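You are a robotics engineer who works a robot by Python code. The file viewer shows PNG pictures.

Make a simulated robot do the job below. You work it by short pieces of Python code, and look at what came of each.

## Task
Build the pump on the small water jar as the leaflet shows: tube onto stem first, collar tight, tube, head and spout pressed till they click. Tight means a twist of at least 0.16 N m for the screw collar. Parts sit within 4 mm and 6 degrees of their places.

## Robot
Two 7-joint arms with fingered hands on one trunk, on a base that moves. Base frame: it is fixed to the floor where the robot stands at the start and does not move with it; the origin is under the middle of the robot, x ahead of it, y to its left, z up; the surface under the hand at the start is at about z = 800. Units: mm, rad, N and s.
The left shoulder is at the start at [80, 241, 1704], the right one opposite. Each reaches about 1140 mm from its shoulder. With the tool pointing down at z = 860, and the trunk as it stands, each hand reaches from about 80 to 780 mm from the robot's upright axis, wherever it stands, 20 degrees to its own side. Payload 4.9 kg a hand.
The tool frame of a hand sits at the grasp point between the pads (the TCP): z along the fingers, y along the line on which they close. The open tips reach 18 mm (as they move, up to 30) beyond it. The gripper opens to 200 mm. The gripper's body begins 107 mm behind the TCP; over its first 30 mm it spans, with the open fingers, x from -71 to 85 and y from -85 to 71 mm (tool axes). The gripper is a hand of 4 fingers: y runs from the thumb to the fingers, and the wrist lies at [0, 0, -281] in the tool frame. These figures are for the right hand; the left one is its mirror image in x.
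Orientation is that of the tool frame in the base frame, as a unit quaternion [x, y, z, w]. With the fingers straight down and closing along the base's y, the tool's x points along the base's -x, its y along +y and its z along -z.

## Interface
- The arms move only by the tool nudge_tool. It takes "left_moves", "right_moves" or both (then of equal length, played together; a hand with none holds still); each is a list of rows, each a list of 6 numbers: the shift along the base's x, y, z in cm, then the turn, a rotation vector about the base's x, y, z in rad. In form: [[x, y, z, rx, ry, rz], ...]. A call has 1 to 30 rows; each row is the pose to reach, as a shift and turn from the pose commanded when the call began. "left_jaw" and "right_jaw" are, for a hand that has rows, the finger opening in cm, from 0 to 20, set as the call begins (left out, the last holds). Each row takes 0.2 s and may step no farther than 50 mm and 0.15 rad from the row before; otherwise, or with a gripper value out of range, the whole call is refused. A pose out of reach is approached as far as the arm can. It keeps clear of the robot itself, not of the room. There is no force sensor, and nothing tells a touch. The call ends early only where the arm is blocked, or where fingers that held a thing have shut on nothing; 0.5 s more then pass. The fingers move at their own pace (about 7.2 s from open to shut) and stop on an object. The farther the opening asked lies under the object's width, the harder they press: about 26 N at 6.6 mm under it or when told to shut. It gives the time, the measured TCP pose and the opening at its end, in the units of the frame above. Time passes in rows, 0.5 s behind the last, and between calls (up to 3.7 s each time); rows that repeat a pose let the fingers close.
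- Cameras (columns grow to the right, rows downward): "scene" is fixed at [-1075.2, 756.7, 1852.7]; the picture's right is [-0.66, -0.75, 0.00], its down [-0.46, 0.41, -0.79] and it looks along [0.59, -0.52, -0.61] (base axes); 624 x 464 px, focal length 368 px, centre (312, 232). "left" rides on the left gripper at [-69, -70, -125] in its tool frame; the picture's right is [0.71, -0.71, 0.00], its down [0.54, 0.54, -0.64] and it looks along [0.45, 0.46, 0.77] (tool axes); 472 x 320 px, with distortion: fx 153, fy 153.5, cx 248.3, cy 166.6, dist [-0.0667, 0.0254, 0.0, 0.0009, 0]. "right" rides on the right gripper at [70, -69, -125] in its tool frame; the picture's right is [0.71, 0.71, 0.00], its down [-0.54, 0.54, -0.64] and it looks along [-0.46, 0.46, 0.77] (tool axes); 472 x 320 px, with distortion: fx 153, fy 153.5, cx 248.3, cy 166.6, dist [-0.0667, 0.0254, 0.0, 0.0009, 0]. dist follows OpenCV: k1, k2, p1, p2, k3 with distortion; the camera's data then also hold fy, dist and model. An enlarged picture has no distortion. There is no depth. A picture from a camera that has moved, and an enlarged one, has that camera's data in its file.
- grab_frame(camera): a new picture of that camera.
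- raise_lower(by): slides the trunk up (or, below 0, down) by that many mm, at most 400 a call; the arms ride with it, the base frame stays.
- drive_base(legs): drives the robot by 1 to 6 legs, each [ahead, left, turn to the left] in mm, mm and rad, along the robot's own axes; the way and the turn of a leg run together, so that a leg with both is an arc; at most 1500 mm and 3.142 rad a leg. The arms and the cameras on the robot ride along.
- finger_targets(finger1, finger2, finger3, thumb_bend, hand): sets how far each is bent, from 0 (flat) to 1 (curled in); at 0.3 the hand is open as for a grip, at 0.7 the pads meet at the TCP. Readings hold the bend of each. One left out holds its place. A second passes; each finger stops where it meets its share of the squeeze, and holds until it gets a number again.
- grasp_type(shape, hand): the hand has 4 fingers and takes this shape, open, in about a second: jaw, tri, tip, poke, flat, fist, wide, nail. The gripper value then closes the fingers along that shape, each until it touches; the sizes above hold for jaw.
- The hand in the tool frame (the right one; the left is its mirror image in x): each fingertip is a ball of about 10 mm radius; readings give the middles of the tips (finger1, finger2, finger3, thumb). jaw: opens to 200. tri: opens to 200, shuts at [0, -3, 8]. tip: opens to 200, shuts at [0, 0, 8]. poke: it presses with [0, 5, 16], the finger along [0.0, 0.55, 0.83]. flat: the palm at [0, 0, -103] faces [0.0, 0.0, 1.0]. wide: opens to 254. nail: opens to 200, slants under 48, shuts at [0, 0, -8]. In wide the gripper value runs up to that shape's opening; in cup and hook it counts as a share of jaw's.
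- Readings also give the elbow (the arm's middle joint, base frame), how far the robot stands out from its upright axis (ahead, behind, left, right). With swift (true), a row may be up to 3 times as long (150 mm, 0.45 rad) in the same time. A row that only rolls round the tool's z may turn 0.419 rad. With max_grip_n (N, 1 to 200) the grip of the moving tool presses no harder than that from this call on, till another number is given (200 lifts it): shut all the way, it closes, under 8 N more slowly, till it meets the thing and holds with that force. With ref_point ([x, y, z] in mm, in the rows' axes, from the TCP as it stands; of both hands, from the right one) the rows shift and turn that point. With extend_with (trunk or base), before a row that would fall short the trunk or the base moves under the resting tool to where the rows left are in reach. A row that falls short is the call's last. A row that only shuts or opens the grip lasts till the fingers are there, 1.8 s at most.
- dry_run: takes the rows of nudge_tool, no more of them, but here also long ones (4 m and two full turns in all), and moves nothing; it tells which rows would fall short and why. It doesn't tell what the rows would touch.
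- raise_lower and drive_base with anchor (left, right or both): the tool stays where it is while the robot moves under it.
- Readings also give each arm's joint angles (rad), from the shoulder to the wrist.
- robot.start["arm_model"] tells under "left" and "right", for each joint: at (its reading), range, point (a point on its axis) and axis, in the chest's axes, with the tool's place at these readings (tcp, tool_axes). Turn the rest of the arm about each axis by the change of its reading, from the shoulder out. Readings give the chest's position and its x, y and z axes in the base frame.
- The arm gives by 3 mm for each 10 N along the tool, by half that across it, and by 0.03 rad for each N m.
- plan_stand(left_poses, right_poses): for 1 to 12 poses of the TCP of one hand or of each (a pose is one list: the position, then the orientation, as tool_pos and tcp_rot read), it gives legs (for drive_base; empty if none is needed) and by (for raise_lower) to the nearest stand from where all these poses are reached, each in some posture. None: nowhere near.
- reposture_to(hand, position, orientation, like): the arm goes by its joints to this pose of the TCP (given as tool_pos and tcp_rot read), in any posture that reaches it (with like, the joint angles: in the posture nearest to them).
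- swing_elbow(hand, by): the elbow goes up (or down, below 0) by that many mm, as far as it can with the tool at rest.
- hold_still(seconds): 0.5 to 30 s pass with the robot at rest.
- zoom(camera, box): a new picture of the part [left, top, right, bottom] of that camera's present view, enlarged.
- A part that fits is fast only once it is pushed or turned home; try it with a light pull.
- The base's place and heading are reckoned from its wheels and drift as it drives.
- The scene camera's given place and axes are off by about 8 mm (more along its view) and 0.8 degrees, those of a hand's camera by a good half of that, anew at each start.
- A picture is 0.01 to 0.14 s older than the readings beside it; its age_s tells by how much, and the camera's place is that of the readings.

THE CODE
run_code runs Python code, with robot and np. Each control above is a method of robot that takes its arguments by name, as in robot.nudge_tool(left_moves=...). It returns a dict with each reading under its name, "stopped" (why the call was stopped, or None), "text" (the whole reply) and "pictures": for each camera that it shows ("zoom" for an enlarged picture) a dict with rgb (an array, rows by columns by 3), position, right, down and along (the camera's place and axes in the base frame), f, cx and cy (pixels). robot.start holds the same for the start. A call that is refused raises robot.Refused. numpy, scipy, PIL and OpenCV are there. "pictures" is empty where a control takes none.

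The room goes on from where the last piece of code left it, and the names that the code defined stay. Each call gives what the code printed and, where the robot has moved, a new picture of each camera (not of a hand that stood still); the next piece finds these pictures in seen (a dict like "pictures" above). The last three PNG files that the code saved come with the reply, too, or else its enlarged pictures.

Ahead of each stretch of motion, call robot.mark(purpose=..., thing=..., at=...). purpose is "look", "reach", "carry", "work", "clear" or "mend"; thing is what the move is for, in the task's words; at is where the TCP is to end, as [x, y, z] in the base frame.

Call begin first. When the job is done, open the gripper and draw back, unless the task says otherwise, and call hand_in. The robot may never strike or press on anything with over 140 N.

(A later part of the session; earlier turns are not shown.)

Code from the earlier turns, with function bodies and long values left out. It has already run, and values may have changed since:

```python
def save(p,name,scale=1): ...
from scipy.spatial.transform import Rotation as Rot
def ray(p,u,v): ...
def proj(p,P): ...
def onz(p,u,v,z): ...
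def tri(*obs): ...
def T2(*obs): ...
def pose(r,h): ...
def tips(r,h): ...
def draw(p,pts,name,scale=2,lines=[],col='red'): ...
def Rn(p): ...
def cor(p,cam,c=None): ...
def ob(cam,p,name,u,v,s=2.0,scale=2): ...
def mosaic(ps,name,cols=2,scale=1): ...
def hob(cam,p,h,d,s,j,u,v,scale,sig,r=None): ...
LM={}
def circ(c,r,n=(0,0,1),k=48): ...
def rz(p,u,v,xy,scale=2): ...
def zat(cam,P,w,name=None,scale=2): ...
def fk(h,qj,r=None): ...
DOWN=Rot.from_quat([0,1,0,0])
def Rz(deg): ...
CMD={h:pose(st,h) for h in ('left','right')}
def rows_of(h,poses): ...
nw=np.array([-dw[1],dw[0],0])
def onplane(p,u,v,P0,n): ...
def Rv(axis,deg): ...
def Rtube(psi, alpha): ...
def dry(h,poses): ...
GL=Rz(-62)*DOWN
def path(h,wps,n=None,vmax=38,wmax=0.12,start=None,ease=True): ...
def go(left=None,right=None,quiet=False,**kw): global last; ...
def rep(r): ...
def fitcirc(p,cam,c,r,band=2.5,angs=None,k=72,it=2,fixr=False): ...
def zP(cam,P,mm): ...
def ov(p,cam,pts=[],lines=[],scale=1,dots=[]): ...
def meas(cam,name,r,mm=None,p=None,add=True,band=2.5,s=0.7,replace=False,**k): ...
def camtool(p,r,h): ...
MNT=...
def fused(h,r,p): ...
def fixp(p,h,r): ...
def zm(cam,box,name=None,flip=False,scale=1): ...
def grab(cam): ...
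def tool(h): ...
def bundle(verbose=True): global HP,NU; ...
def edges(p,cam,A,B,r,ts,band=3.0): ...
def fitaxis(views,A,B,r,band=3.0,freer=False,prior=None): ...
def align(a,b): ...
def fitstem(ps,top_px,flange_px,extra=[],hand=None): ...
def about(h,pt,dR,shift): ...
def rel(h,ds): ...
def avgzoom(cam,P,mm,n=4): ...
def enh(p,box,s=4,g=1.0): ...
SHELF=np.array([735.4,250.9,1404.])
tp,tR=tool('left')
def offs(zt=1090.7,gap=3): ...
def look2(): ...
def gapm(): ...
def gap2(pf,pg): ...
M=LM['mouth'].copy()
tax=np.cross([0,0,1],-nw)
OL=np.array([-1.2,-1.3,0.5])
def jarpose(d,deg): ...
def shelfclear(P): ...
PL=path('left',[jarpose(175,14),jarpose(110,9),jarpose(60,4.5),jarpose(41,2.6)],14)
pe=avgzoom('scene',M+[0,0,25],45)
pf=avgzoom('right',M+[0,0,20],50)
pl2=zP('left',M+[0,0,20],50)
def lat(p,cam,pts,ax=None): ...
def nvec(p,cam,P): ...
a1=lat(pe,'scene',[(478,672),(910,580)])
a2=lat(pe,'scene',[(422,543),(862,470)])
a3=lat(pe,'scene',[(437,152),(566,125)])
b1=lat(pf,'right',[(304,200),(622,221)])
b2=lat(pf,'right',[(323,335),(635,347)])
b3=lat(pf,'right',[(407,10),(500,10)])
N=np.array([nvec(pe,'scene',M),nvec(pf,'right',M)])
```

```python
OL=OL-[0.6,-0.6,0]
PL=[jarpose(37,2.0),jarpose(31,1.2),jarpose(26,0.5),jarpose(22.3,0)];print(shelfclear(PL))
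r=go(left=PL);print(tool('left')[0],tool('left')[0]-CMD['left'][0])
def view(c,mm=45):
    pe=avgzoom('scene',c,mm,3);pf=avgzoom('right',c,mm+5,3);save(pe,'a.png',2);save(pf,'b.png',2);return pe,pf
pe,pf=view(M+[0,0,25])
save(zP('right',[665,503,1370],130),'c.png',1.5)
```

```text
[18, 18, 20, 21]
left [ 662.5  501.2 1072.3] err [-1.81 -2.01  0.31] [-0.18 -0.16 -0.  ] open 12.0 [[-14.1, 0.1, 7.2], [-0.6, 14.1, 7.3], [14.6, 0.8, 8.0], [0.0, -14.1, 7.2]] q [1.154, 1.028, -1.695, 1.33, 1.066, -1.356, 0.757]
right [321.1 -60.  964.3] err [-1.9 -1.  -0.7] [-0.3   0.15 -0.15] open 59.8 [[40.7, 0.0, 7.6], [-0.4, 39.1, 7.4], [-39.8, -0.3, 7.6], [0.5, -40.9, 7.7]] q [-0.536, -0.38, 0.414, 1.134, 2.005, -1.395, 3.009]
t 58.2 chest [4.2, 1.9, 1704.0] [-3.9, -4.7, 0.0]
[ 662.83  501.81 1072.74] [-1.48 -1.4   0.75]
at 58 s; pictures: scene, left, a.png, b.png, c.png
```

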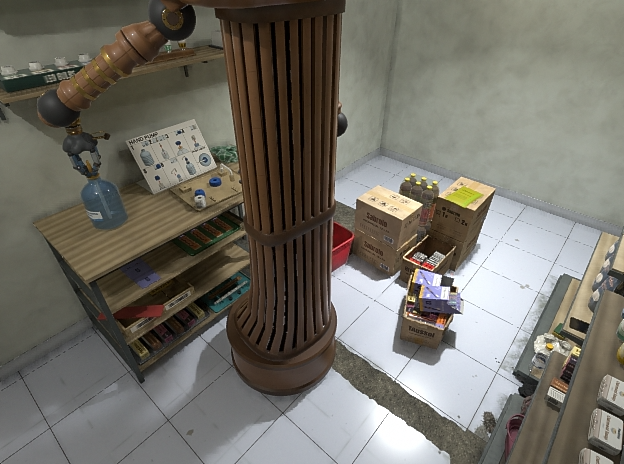

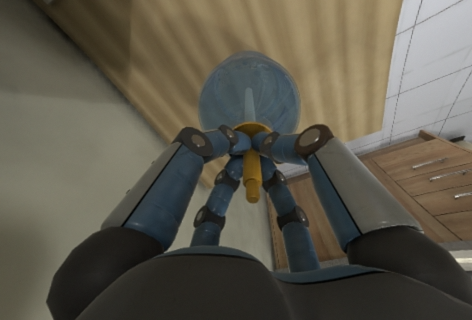

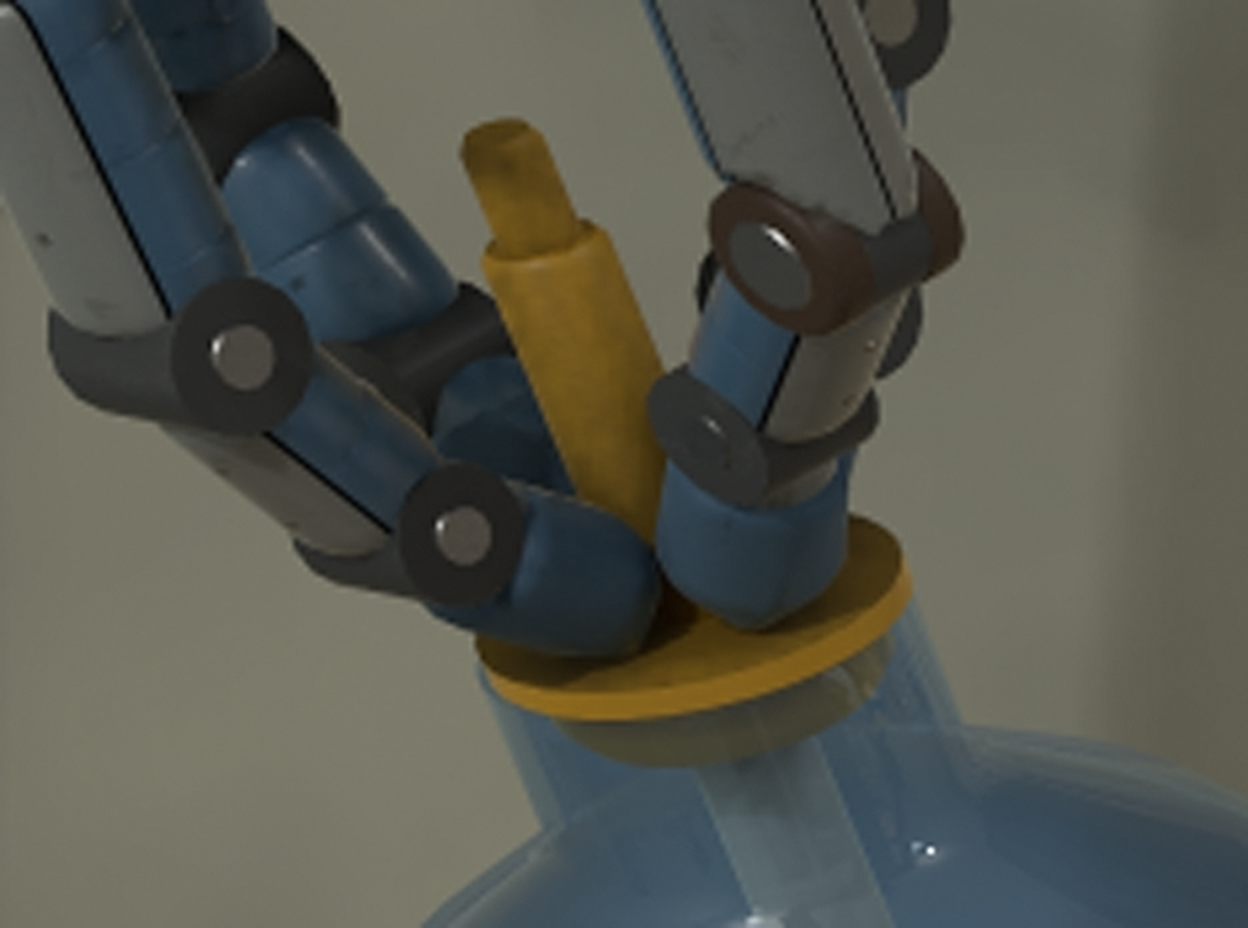

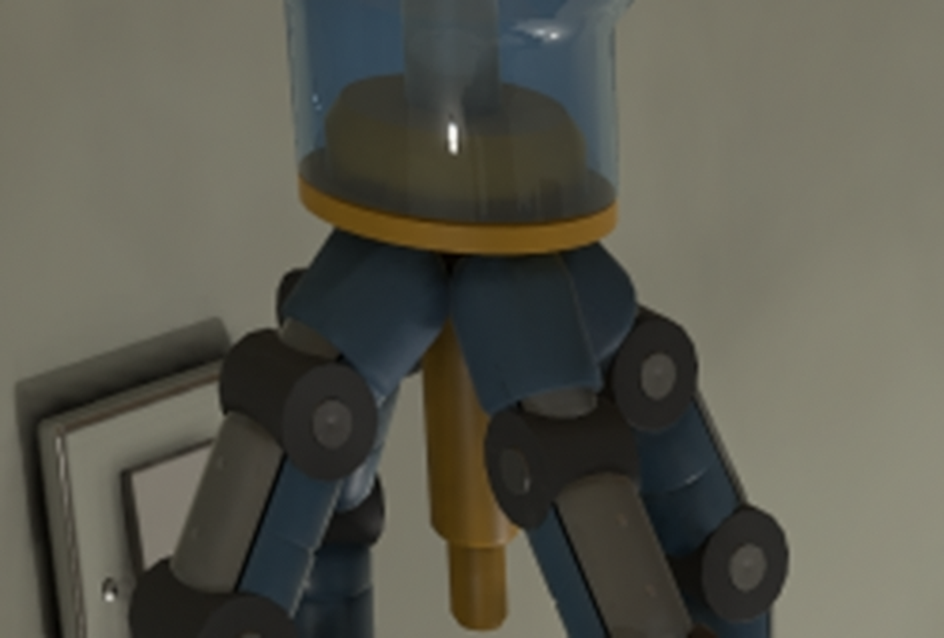

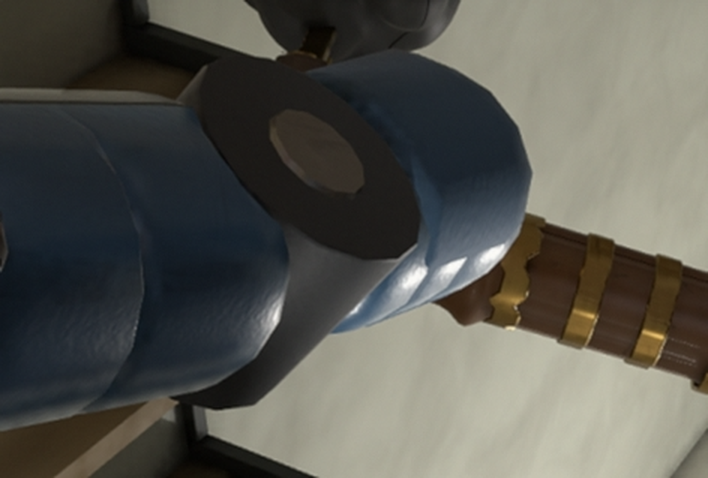

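```python
C=LM['collar'].copy();GC=Rz(0)*DOWN
p1=CMD['left'][0]
PL=[CMD['left']]*3+path('left',[(p1+[0,0,30],Rv(tax,5)*GL),(p1+[-3,0,88],Rv(tax,8)*GL),([625,380,1165],Rv(tax,6)*Rz(-48)*DOWN),([630,60,1010],Rz(-10)*DOWN),([C[0]+1.3,C[1]+1.3,885],GC)],26)
print(shelfclear(PL));print(dry('left',PL+[([C[0]+1.3,C[1]+1.3,827],GC)]))
print(dry('left',[PL[10],PL[20],PL[-1],([700,-145,900],GC),([700,-145,850],GC)]))
print(dry('left',[PL[10],PL[20],PL[-1],([700,-145,900],Rv([-.5,-.85,0],8)*GC),([700,-145,850],Rv([-.5,-.85,0],8)*GC)]))
```

```text
[21, 21, 21, 21, 20, 24, 28, 36, 41, 54, 72, 82, 83, 85, 86, 86, 88, 93, 101, 112, 125, 142, 161, 181, 198, 212, 222, 228, 230]
left hand would fall short: row 30 (row 30: the arm is stretched; short by 7.0 mm and 0.0 rad; the last pose is in reach with the trunk moved by -150.0 mm; with extend_with the robot looks for a place from which the rows are in reach)
left hand would fall short: row 4, 5 (row 4: the arm is stretched; short by 48.0 mm and 0.0 rad; the last pose is in reach with the trunk moved by -250.0 mm; with extend_with the robot looks for a place from which the rows are in reach)
left hand would fall short: row 5 (row 5: the arm is stretched; short by 51.0 mm and 0.0 rad; the last pose is in reach with the trunk moved by -200.0 mm; with extend_with the robot looks for a place from which the rows are in reach)
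at 58 s; pictures: scene
```

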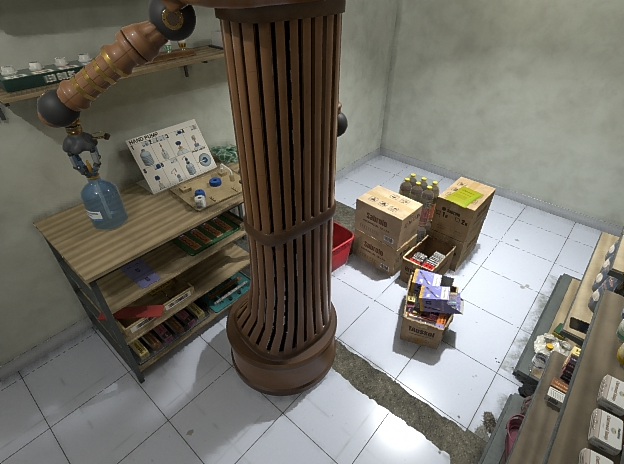

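```python
robot.mark(purpose='clear',thing='stem',at=[660.,502.,1160.])
r=go(left=[CMD['left']]*2,left_jaw=4.5,quiet=True);print(r['left_opening'],r['time_s'])
assert r['left_opening']>35
PL=path('left',[(p1+[0,0,30],Rv(tax,5)*GL),(p1+[-3,0,90],Rv(tax,8)*GL),([630,380,1168],Rv(tax,6)*Rz(-48)*DOWN),([632,60,1100],Rz(-10)*DOWN),([C[0]+1.3,C[1]+1.3,1055],GC)],24)
print(shelfclear(PL));print([p.round().tolist() for p,_ in PL[4:10]])
robot.mark(purpose='reach',thing='collar',at=[float(C[0]),float(C[1]),827.])
r=go(left=PL,left_jaw=9.2,quiet=True)
r=robot.raise_lower(by=-170,anchor='right');last=r;print(r['text'])
```

```text
43.7 59.7
[21, 20, 25, 29, 36, 42, 54, 69, 76, 78, 80, 81, 81, 82, 83, 83, 85, 88, 93, 97, 101, 104, 106, 106]
[[663.0, 503.0, 1153.0], [659.0, 499.0, 1164.0], [647.0, 466.0, 1166.0], [635.0, 419.0, 1168.0], [630.0, 377.0, 1168.0], [630.0, 340.0, 1166.0]]
time_s: 68.6
left_tool_pos: [639.0, -60.2, 886.6]
left_tcp_rot: [0.001, 1.0, 0.002, 0.001]
left_opening: 90.5
left_shape: jaw
left_bend: [0.52, 0.52, 0.52, 0.52]
left_fingertips: [[-54.9, 0.4, 8.3], [0.2, 55.9, 8.2], [56.0, 0.0, 7.7], [0.3, -55.9, 9.0]]
left_joint angles: [0.23, 0.738, -1.332, 1.325, 0.707, -1.546, 2.569]
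left_elbow: [388.6, 269.4, 1208.7]
right_tool_pos: [322.3, -61.4, 964.0]
right_tcp_rot: [-0.212, 0.663, 0.596, 0.4]
right_opening: 59.8
right_shape: jaw
right_bend: [0.58, 0.58, 0.58, 0.58]
right_fingertips: [[40.7, 0.0, 7.6], [-0.4, 39.1, 7.4], [-39.8, -0.3, 7.6], [0.5, -40.9, 7.7]]
right_joint angles: [-1.124, -0.819, 0.419, 1.78, 2.55, -0.836, 3.011]
right_elbow: [-34.1, -518.0, 1201.2]
trunk travel left (down, up): [-552.0, 288.0]
robot x, y, heading: [-3.9, -4.7, 0.0]
stands out: [738.0, 300.0, 358.0, 614.0]
chest position: [4.1, -1.7, 1533.7]
chest axes: [[1.0, 0.0, -0.0028], [0.0, 1.0, 0.0014], [0.0028, -0.0014, 1.0]]
at 69 s; pictures: scene, left
```

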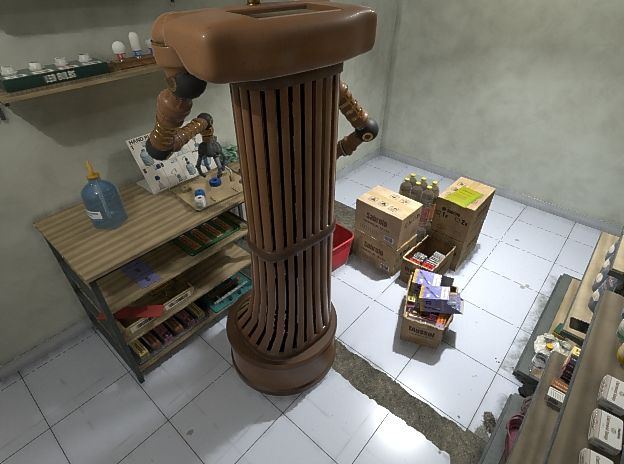

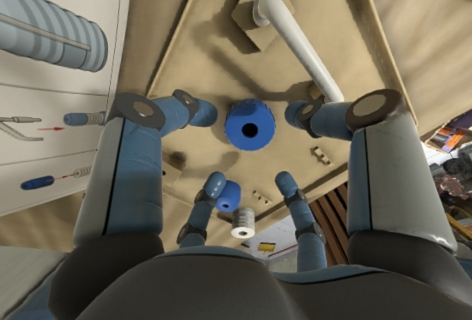

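```python
CMD['left']=(CMD['left'][0]-[0,0,170],CMD['left'][1]);rep(r);print(tool('left')[0]-CMD['left'][0])
ims=[meas('left','collar',10.6,42,s=0.7)]
Lsp=zm('left',[215,0,350,110]);Sj=avgzoom('scene',M+[0,0,35],45,3);Rj=avgzoom('right',M+[0,0,35],50,3)
ims.append(ov(Rj,'right',[M,M+[0,0,75]]))
mosaic(ims,'a.png',2,1.5);save(Lsp,'b.png',2);ov(Sj,'scene',[M,M+[0,0,75]],scale=2).save('c.png')
J0=avgzoom('scene',[662,502,900],100,3)
```

```text
left [639.  -60.2 886.6] err [-1.4  -2.31  1.6 ] [ 0.23 -0.11 -0.11] open 90.5 [[-54.9, 0.4, 8.3], [0.2, 55.9, 8.2], [56.0, 0.0, 7.7], [0.3, -55.9, 9.0]] q [0.23, 0.738, -1.332, 1.325, 0.707, -1.546, 2.569]
right [322.3 -61.4 964. ] err [-0.7 -2.4 -1. ] [-0.25 -0.04 -0.12] open 59.8 [[40.7, 0.0, 7.6], [-0.4, 39.1, 7.4], [-39.8, -0.3, 7.6], [0.5, -40.9, 7.7]] q [-1.124, -0.819, 0.419, 1.78, 2.55, -0.836, 3.011]
t 68.6 chest [4.1, -1.7, 1533.7] [-3.9, -4.7, 0.0]
[-1.16 -2.3   1.17]
left collar [0.14 0.01 0.  ] 10.89 0.03
at 69 s; pictures: a.png, b.png, c.png
```

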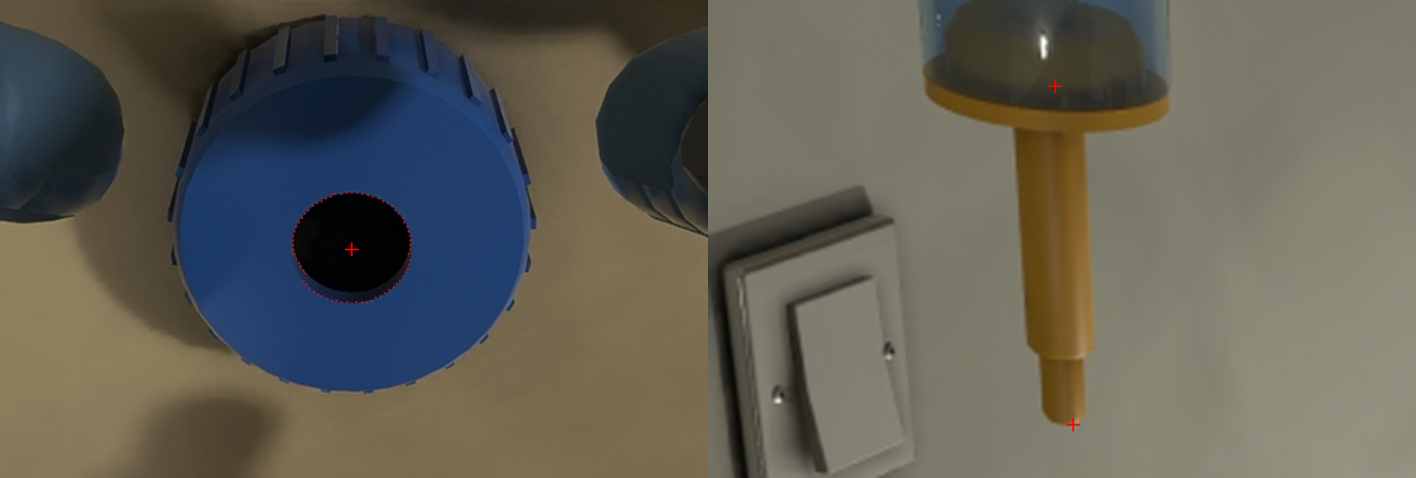

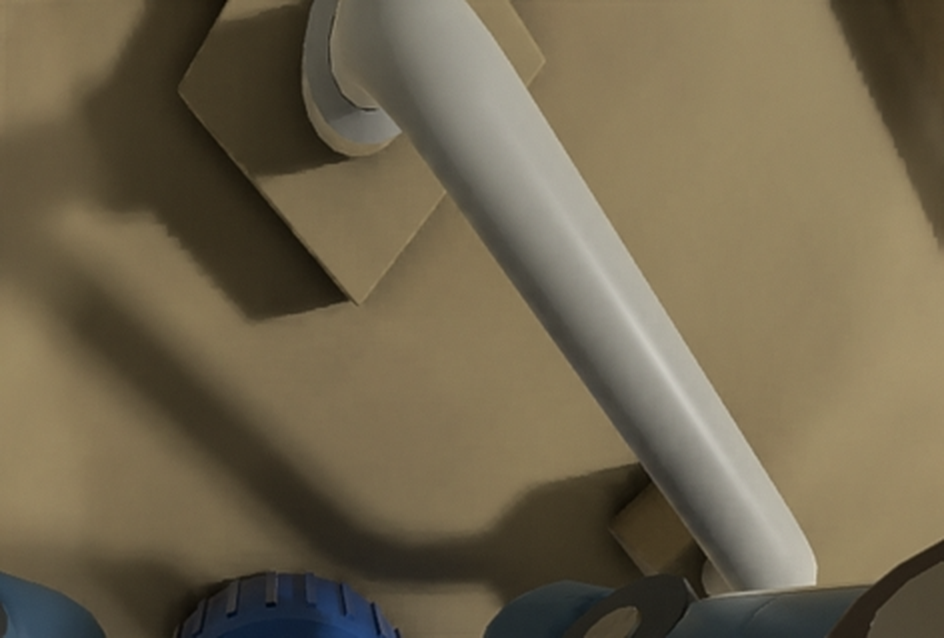

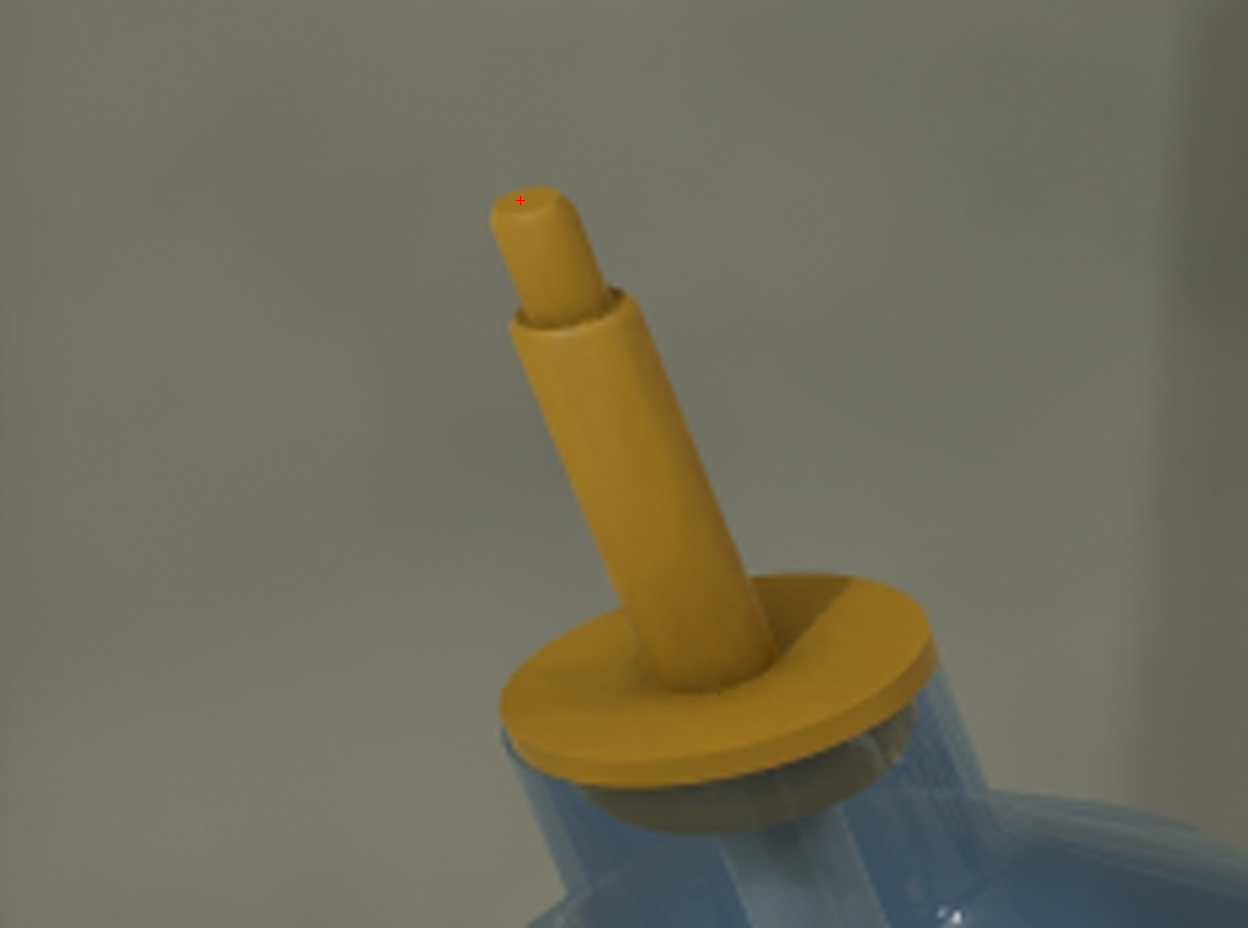

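```python
GC2=Rz(-42)*DOWN;OL=np.array([-1.4,-1.9,1.0]);tc=np.array([C[0]+.1,C[1],827.])-OL
PL=path('left',[(tc+[0,0,42],Rz(-32)*DOWN),(tc,GC2)],9)
r=go(left=PL,left_jaw=8.3);print(tool('left')[0])
mosaic([zP('left',C-[0,0,10],60),zP('scene',C+[20,-40,20],90)],'a.png')
```

```text
left [639.  -60.  827.3] err [-1.6  -2.71  1.3 ] [ 0.36 -0.02 -0.09] open 83.4 [[-52.0, 0.3, 8.8], [0.4, 50.7, 7.9], [52.1, 0.8, 8.7], [-0.2, -51.7, 7.9]] q [0.201, 0.794, -1.48, 1.18, 0.806, -1.365, 1.864]
right [322.5 -61.6 963.5] err [-0.5 -2.6 -1.5] [-0.08  0.12 -0.22] open 59.8 [[40.7, 0.0, 7.6], [-0.4, 39.1, 7.4], [-39.8, -0.3, 7.6], [0.5, -40.9, 7.7]] q [-1.124, -0.819, 0.419, 1.78, 2.55, -0.838, 3.011]
t 70.6 chest [3.6, -2.8, 1533.6] [-3.9, -4.7, 0.0]
[638.89 -59.92 827.59]
at 71 s; pictures: scene, left, a.png
```

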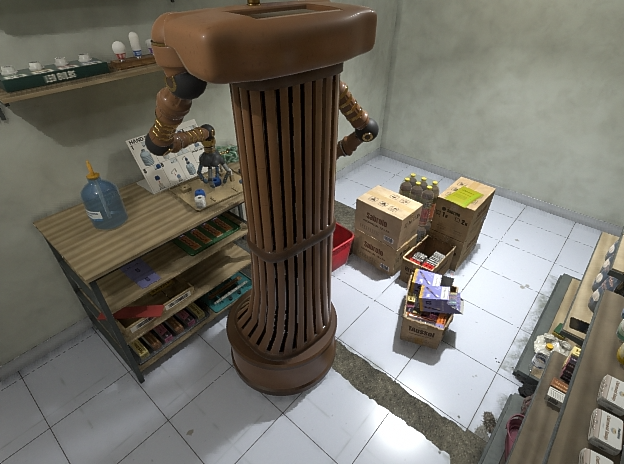

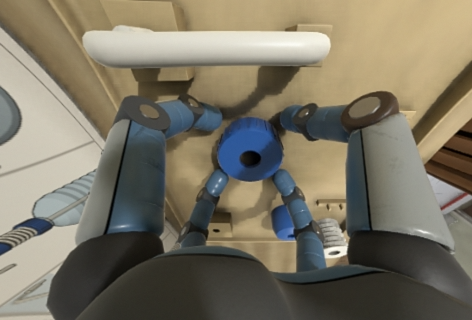

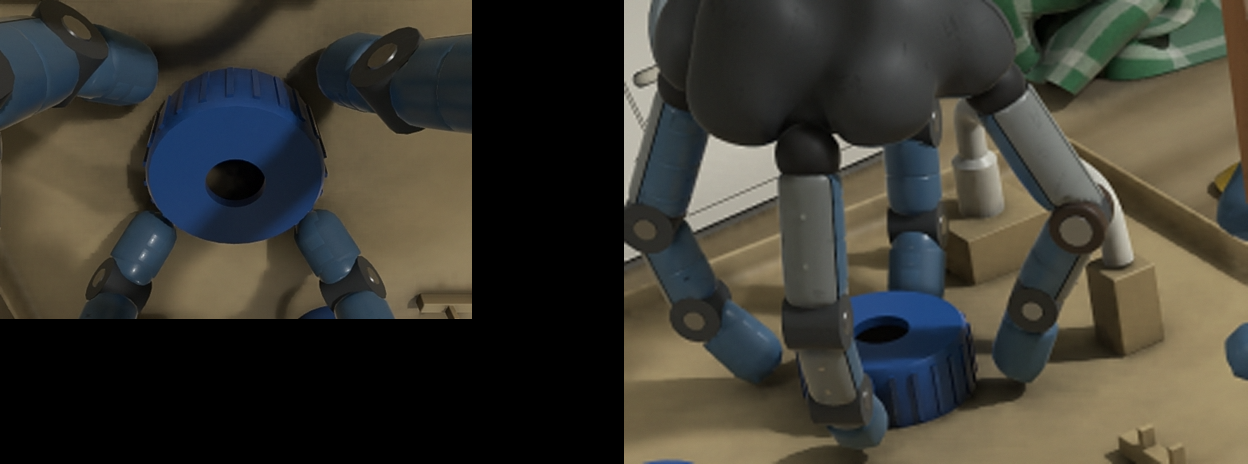

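```python
Lsp2=zm('left',[75,0,340,90]);Lsp3=zm('left',[75,5,175,85]);Lsp4=zm('left',[245,10,340,85])
r=go(left=[CMD['left']]*2,left_jaw=0,max_grip_n=15)
assert 60<r['left_opening']<72
def vpose(z,deg,psi,pivot=0,xy=None):
    "tool pose whose point 'pivot' mm beyond the TCP lies on the jar's axis; z is the TCP's height"
    R=(Rv(tax,deg) if deg else Rot.identity())*Rz(psi)*DOWN;xy=AX if xy is None else xy
    return (np.r_[xy,z-pivot]-R.apply([0,0,pivot])-OL,R)
AX=np.array([662.7,502.0]);OL=np.array([-1.4,-1.4,0.7])
p1=CMD['left'][0]
PL=path('left',[(p1+[0,0,75],GC2),([635,170,1090],Rv(tax,3)*Rz(-10)*DOWN),([645,410,1170],Rv(tax,6)*Rz(33)*DOWN),vpose(1163,6,45,10)],20)
print(shelfclear(PL),dry('left',PL+[vpose(1055,0,45)]))
robot.mark(purpose='carry',thing='collar',at=[662.7,502.,1064.])
r=go(left=PL);print(tool('left')[0])
tp,tR=tool('left');pl2=zP('left',tp,48);save(pl2,'c.png',1.5)
pe,pf=view(M+[0,0,80])
```

```text
left [639.2 -60.2 827.2] err [-1.4  -2.91  1.2 ] [ 0.36 -0.02 -0.09] open 60.2 [[-38.9, -1.0, 7.7], [1.0, 38.7, 8.3], [38.3, 0.4, 8.1], [0.5, -38.1, 7.1]] q [0.201, 0.792, -1.48, 1.18, 0.806, -1.363, 1.864]
right [322.4 -61.6 963.5] err [-0.6 -2.6 -1.5] [-0.08  0.12 -0.22] open 59.8 [[40.7, 0.0, 7.6], [-0.4, 39.1, 7.4], [-39.8, -0.3, 7.6], [0.5, -40.9, 7.7]] q [-1.124, -0.819, 0.419, 1.78, 2.55, -0.838, 3.011]
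t 72.4 chest [3.4, -2.8, 1533.6] [-3.9, -4.7, 0.0]
[279, 265, 242, 215, 187, 159, 135, 115, 100, 89, 82, 78, 73, 68, 62, 54, 44, 36, 31, 29] every row is in reach
Traceback (most recent call last):
  File "code66", line 13, in <module>
    r=go(left=PL);print(tool('left')[0])
  File "code15", line 19, in go
    r=robot.nudge_tool(**a);last=r;LOG.append({k:v for k,v in r.items() if k!='pictures'})
Refused: row 7 steps farther than a row can; nothing moved
at 72 s; pictures: scene, left, 447_zoom.png, 448_zoom.png, 449_zoom.png
```

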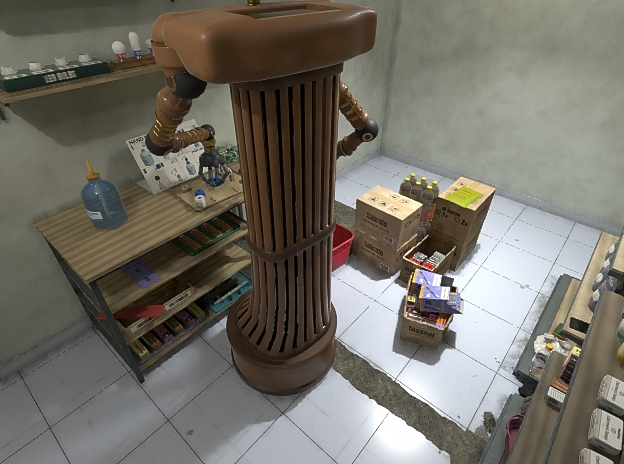

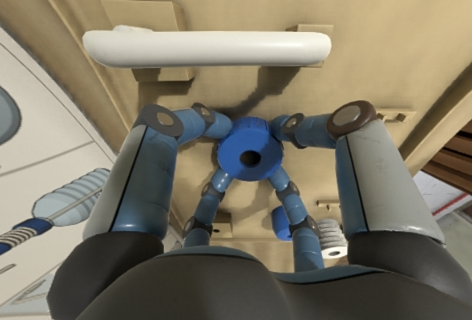

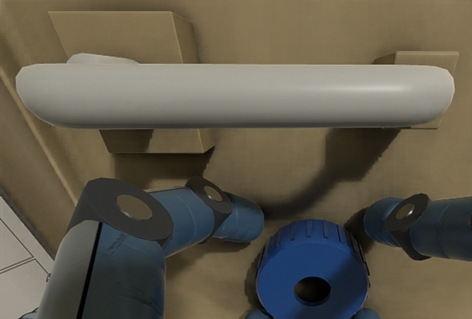

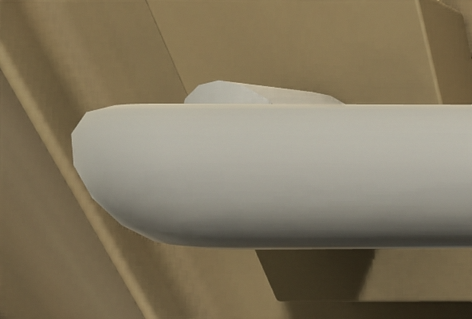

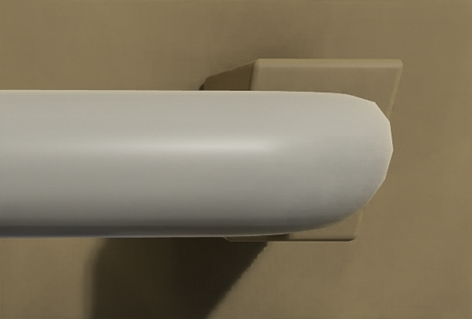

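```python
_path=path
def path(h,wps,n=2,**k):
    while True:
        P=_path(h,wps,n,**k);Q=[k.get('start') or CMD[h]]+P
        if all(np.linalg.norm(b[0]-a[0])<47 and (b[1]*a[1].inv()).magnitude()<0.145 for a,b in zip(Q,Q[1:])): return P
        n+=1
PL=path('left',[(p1+[0,0,75],GC2),([635,170,1090],Rv(tax,3)*Rz(-10)*DOWN),([645,410,1170],Rv(tax,6)*Rz(33)*DOWN),vpose(1163,6,45,10)],20);print(len(PL),min(shelfclear(PL)))
robot.mark(purpose='carry',thing='collar',at=[662.7,502.,1064.])
r=go(left=PL);print(tool('left')[0])
tp,tR=tool('left');pl2=zP('left',tp,48);save(pl2,'c.png',1.5)
pe,pf=view(M+[0,0,80])
```

```text
24 29
left [ 661.5  502.  1162.2] err [-1.56 -1.28 -0.05] [ 0.17 -0.01 -0.24] open 60.3 [[-38.9, -1.0, 7.7], [0.2, 38.8, 6.3], [38.3, 0.4, 8.1], [0.5, -38.1, 7.1]] q [1.253, 1.093, -1.325, 1.763, 1.068, -1.78, 2.717]
right [323.3 -60.  963.9] err [ 0.3 -1.  -1.1] [-0.27  0.04 -0.05] open 59.8 [[40.7, 0.0, 7.6], [-0.4, 39.1, 7.4], [-39.8, -0.3, 7.6], [0.5, -40.9, 7.7]] q [-1.126, -0.819, 0.421, 1.777, 2.55, -0.84, 3.011]
t 78.3 chest [4.1, 1.0, 1534.2] [-3.9, -4.7, 0.0]
[ 661.25  501.94 1161.83]
at 78 s; pictures: scene, left, c.png, a.png, b.png
```

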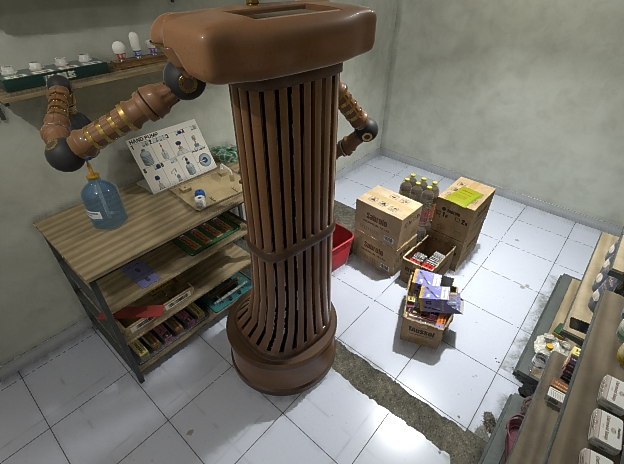

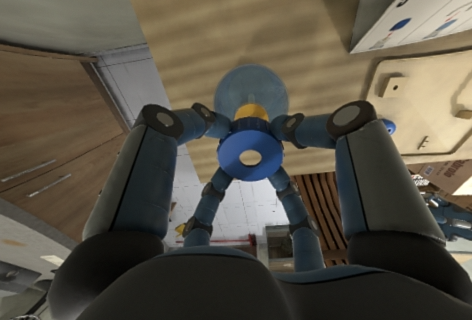

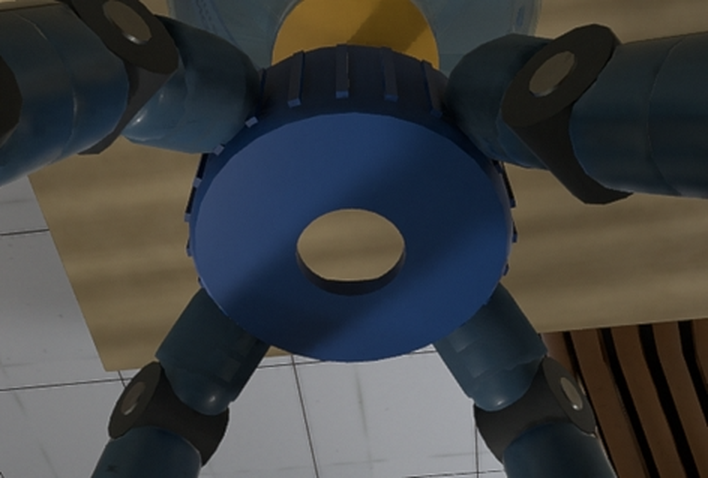

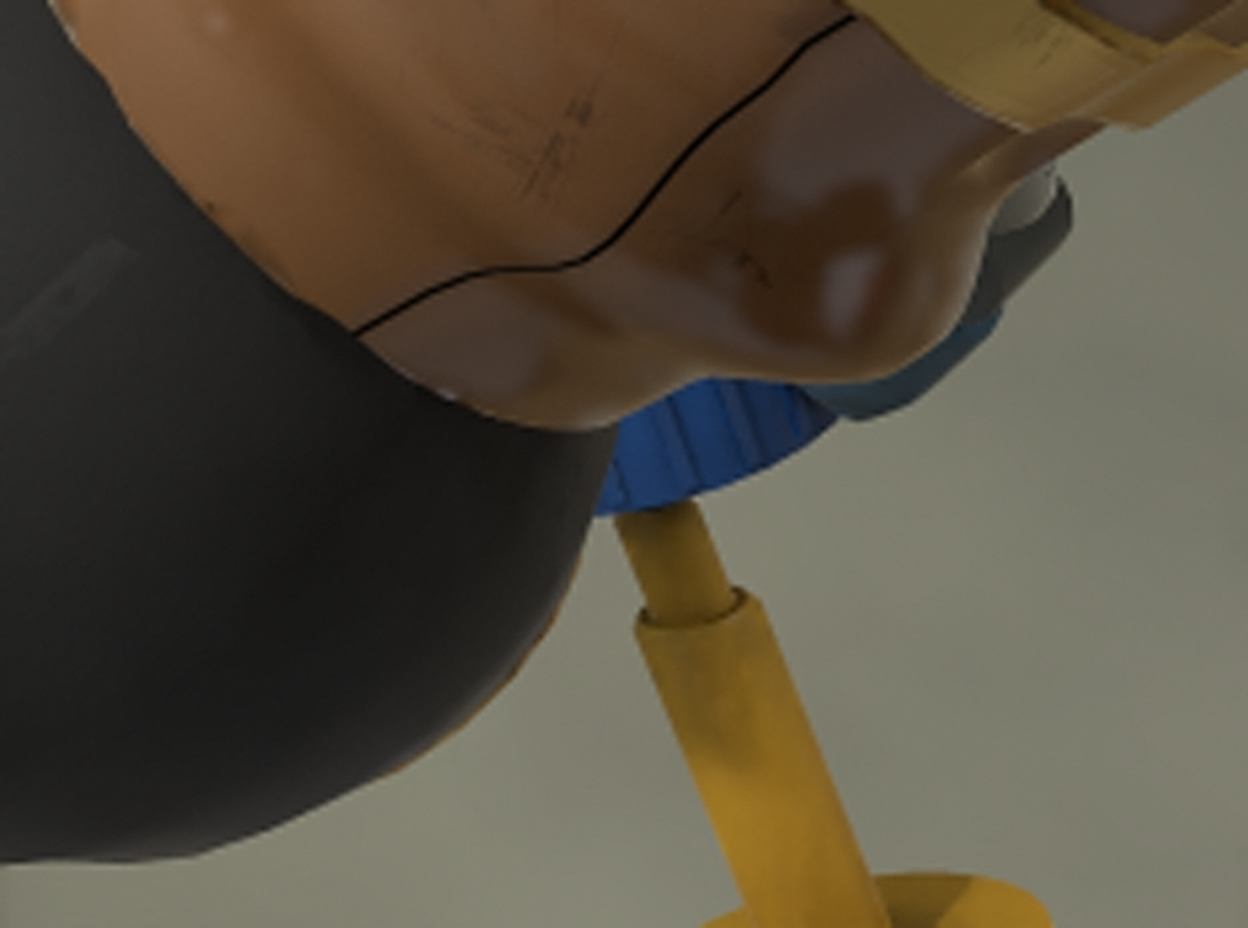

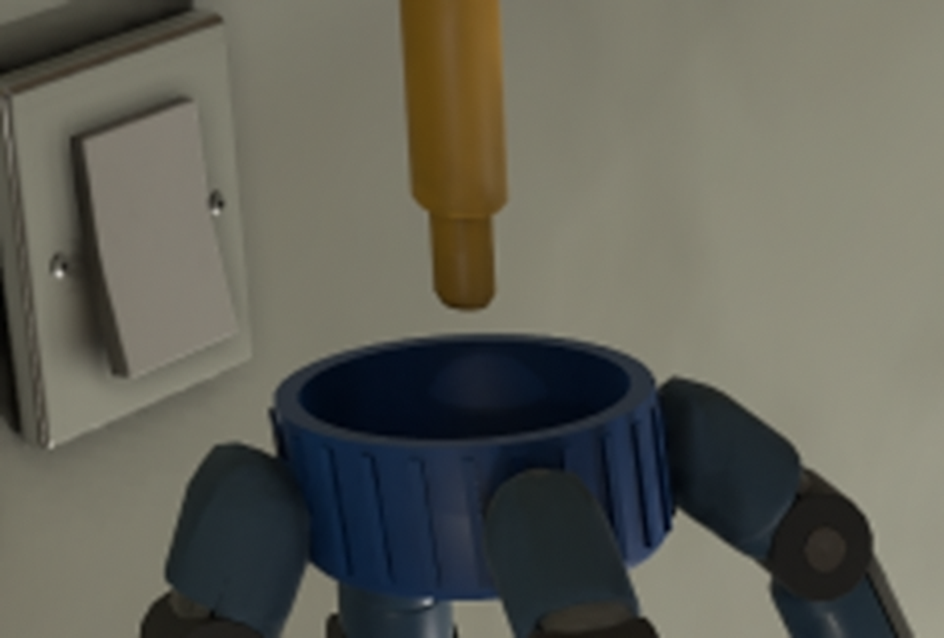

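```python
def intool(p):
    "the hand picture with its pose given in the tool frame"
    q={k:v for k,v in p.items()};h=p['pid'][0];q['position']=MNT[h][0].copy();q['right'],q['down'],q['along']=MNT[h][1].as_matrix().T;return q
for z in (-2,):
    c,rr,e,pts=fitcirc(intool(pl2),'left',[0,0,z],10.8);print(c,rr,e)
print('hole in base',tp+tR.apply(c))
print(lat(pf,'right',[(412,195),(508,195)]),lat(pf,'right',[(274,400),(657,377)]),lat(pf,'right',[(298,397),(631,381)]))
AX=np.array([662.7,501.9])
PL=path('left',[vpose(1125,5.5,45,-1),vpose(1100,3,45,-1),vpose(1082,0,45,-1)],9);print(shelfclear(PL))
assert np.hypot(*c[:2])<1.5
r=go(left=PL);print(tool('left')[0])
tp,tR=tool('left');pl2=zP('left',tp+[0,0,10],48);save(pl2,'c.png',2)
pe,pf=view(M+[0,0,25])
```

```text
[-0.52 -0.   -2.  ] 9.788938246541935 0.380807371174817
hole in base [ 661.41  502.27 1163.86]
(np.float64(1.45), np.float64(7.85), np.float64(1107.1)) (np.float64(2.05), np.float64(32.45), np.float64(1138.8)) (np.float64(2.3), np.float64(28.2), np.float64(1139.0))
[29, 29, 28, 27, 23, 20, 18, 17, 18]
left [ 662.8  501.8 1082.6] err [-1.3 -1.5  1.3] [0.27 0.24 0.03] open 60.5 [[-38.9, -1.0, 7.7], [0.2, 38.8, 6.3], [38.3, 0.4, 8.1], [0.5, -38.1, 7.1]] q [1.203, 1.049, -1.401, 1.607, 1.042, -1.74, 2.672]
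right [323.3 -60.  963.9] err [ 0.3 -1.  -1.1] [-0.27  0.04 -0.05] open 59.8 [[40.7, 0.0, 7.6], [-0.4, 39.1, 7.4], [-39.8, -0.3, 7.6], [0.5, -40.9, 7.7]] q [-1.124, -0.819, 0.421, 1.778, 2.55, -0.838, 3.011]
t 80.4 chest [4.4, 1.0, 1534.1] [-3.9, -4.7, 0.0]
[ 663.1   501.72 1082.67]
at 80 s; pictures: scene, left, c.png, a.png, b.png
```

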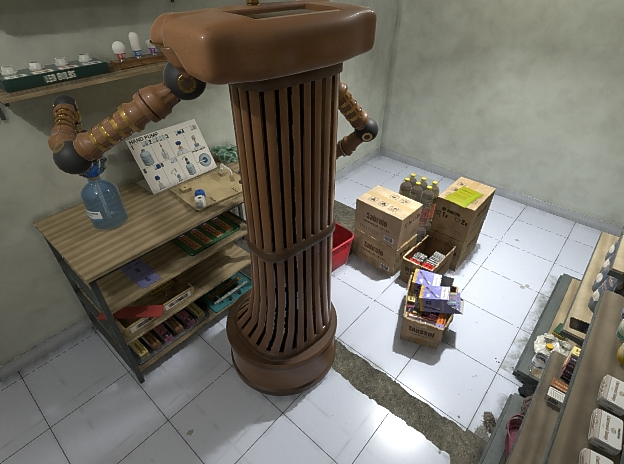

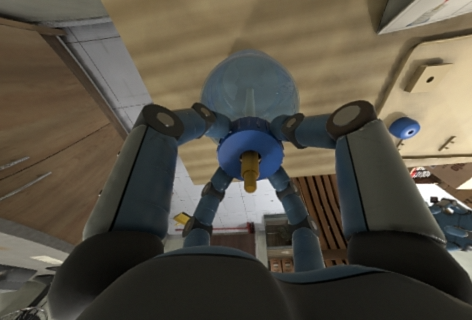

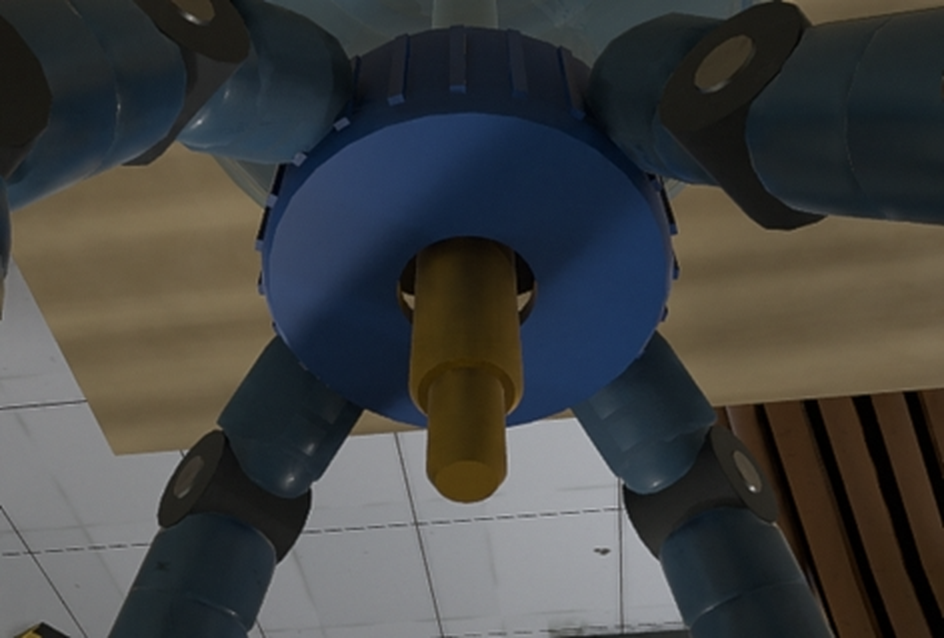

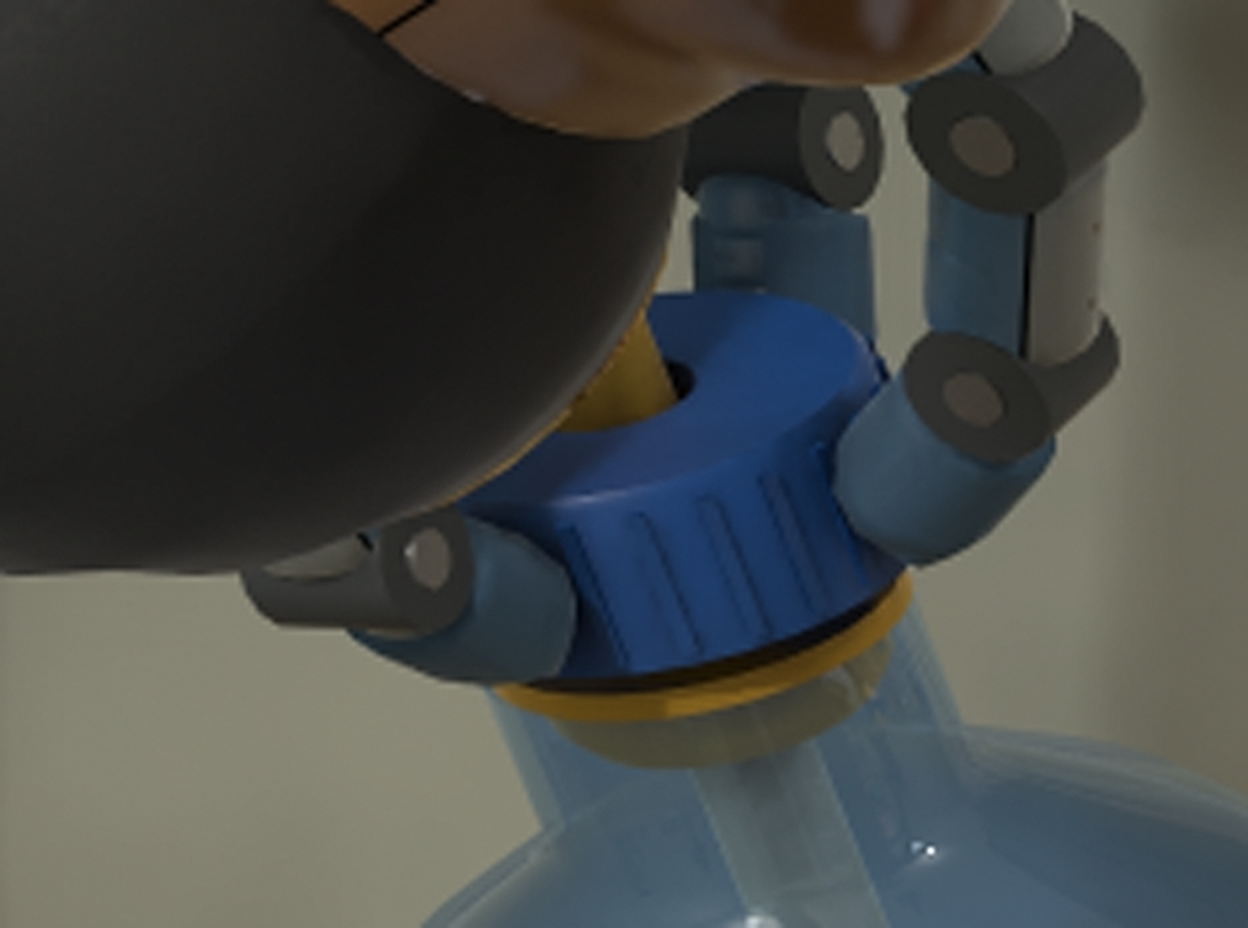

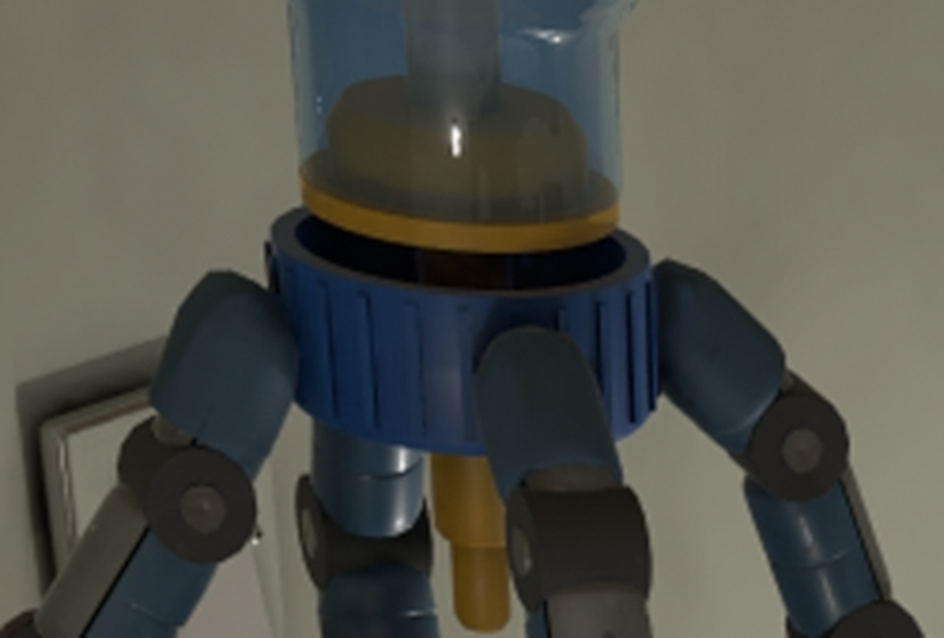

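```python
AX=np.array([662.5,502.2])
def state(name='a.png'):
    tp,tR=tool('left');print('tcp',tp,'give',tp-CMD['left'][0]-OL)
    pl2=zP('left',tp,48);pf=zP('right',M+[0,0,5],50);pe=zP('scene',M+[0,0,5],45);pj=zP('scene',[662,502,900],100)
    mosaic([ov(pl2,'left',scale=1.32),ov(pf,'right',scale=1.32),pe,pj],name);return pl2,pf,pe,pj
r=go(left=[vpose(z,0,45) for z in (1079,1075,1071,1068,1066)])
s0=state();save(J0,'b.png')
```

```text
left [ 663.4  502.7 1067.1] err [-0.5 -0.9  1.8] [0.42 0.18 0.03] open 60.5 [[-38.9, -1.0, 7.7], [0.2, 38.8, 6.3], [38.3, 0.4, 8.1], [0.5, -38.1, 7.1]] q [1.204, 1.031, -1.41, 1.59, 1.023, -1.721, 2.656]
right [323.3 -60.1 963.9] err [ 0.3 -1.1 -1.1] [-0.27  0.08 -0.22] open 59.8 [[40.7, 0.0, 7.6], [-0.4, 39.1, 7.4], [-39.8, -0.3, 7.6], [0.5, -40.9, 7.7]] q [-1.124, -0.819, 0.421, 1.778, 2.55, -0.84, 3.011]
t 81.8 chest [4.3, 0.8, 1534.1] [-3.9, -4.7, 0.0]
tcp [ 663.53  502.77 1066.67] give [1.03 0.57 0.67]
at 82 s; pictures: scene, left, a.png, b.png
```

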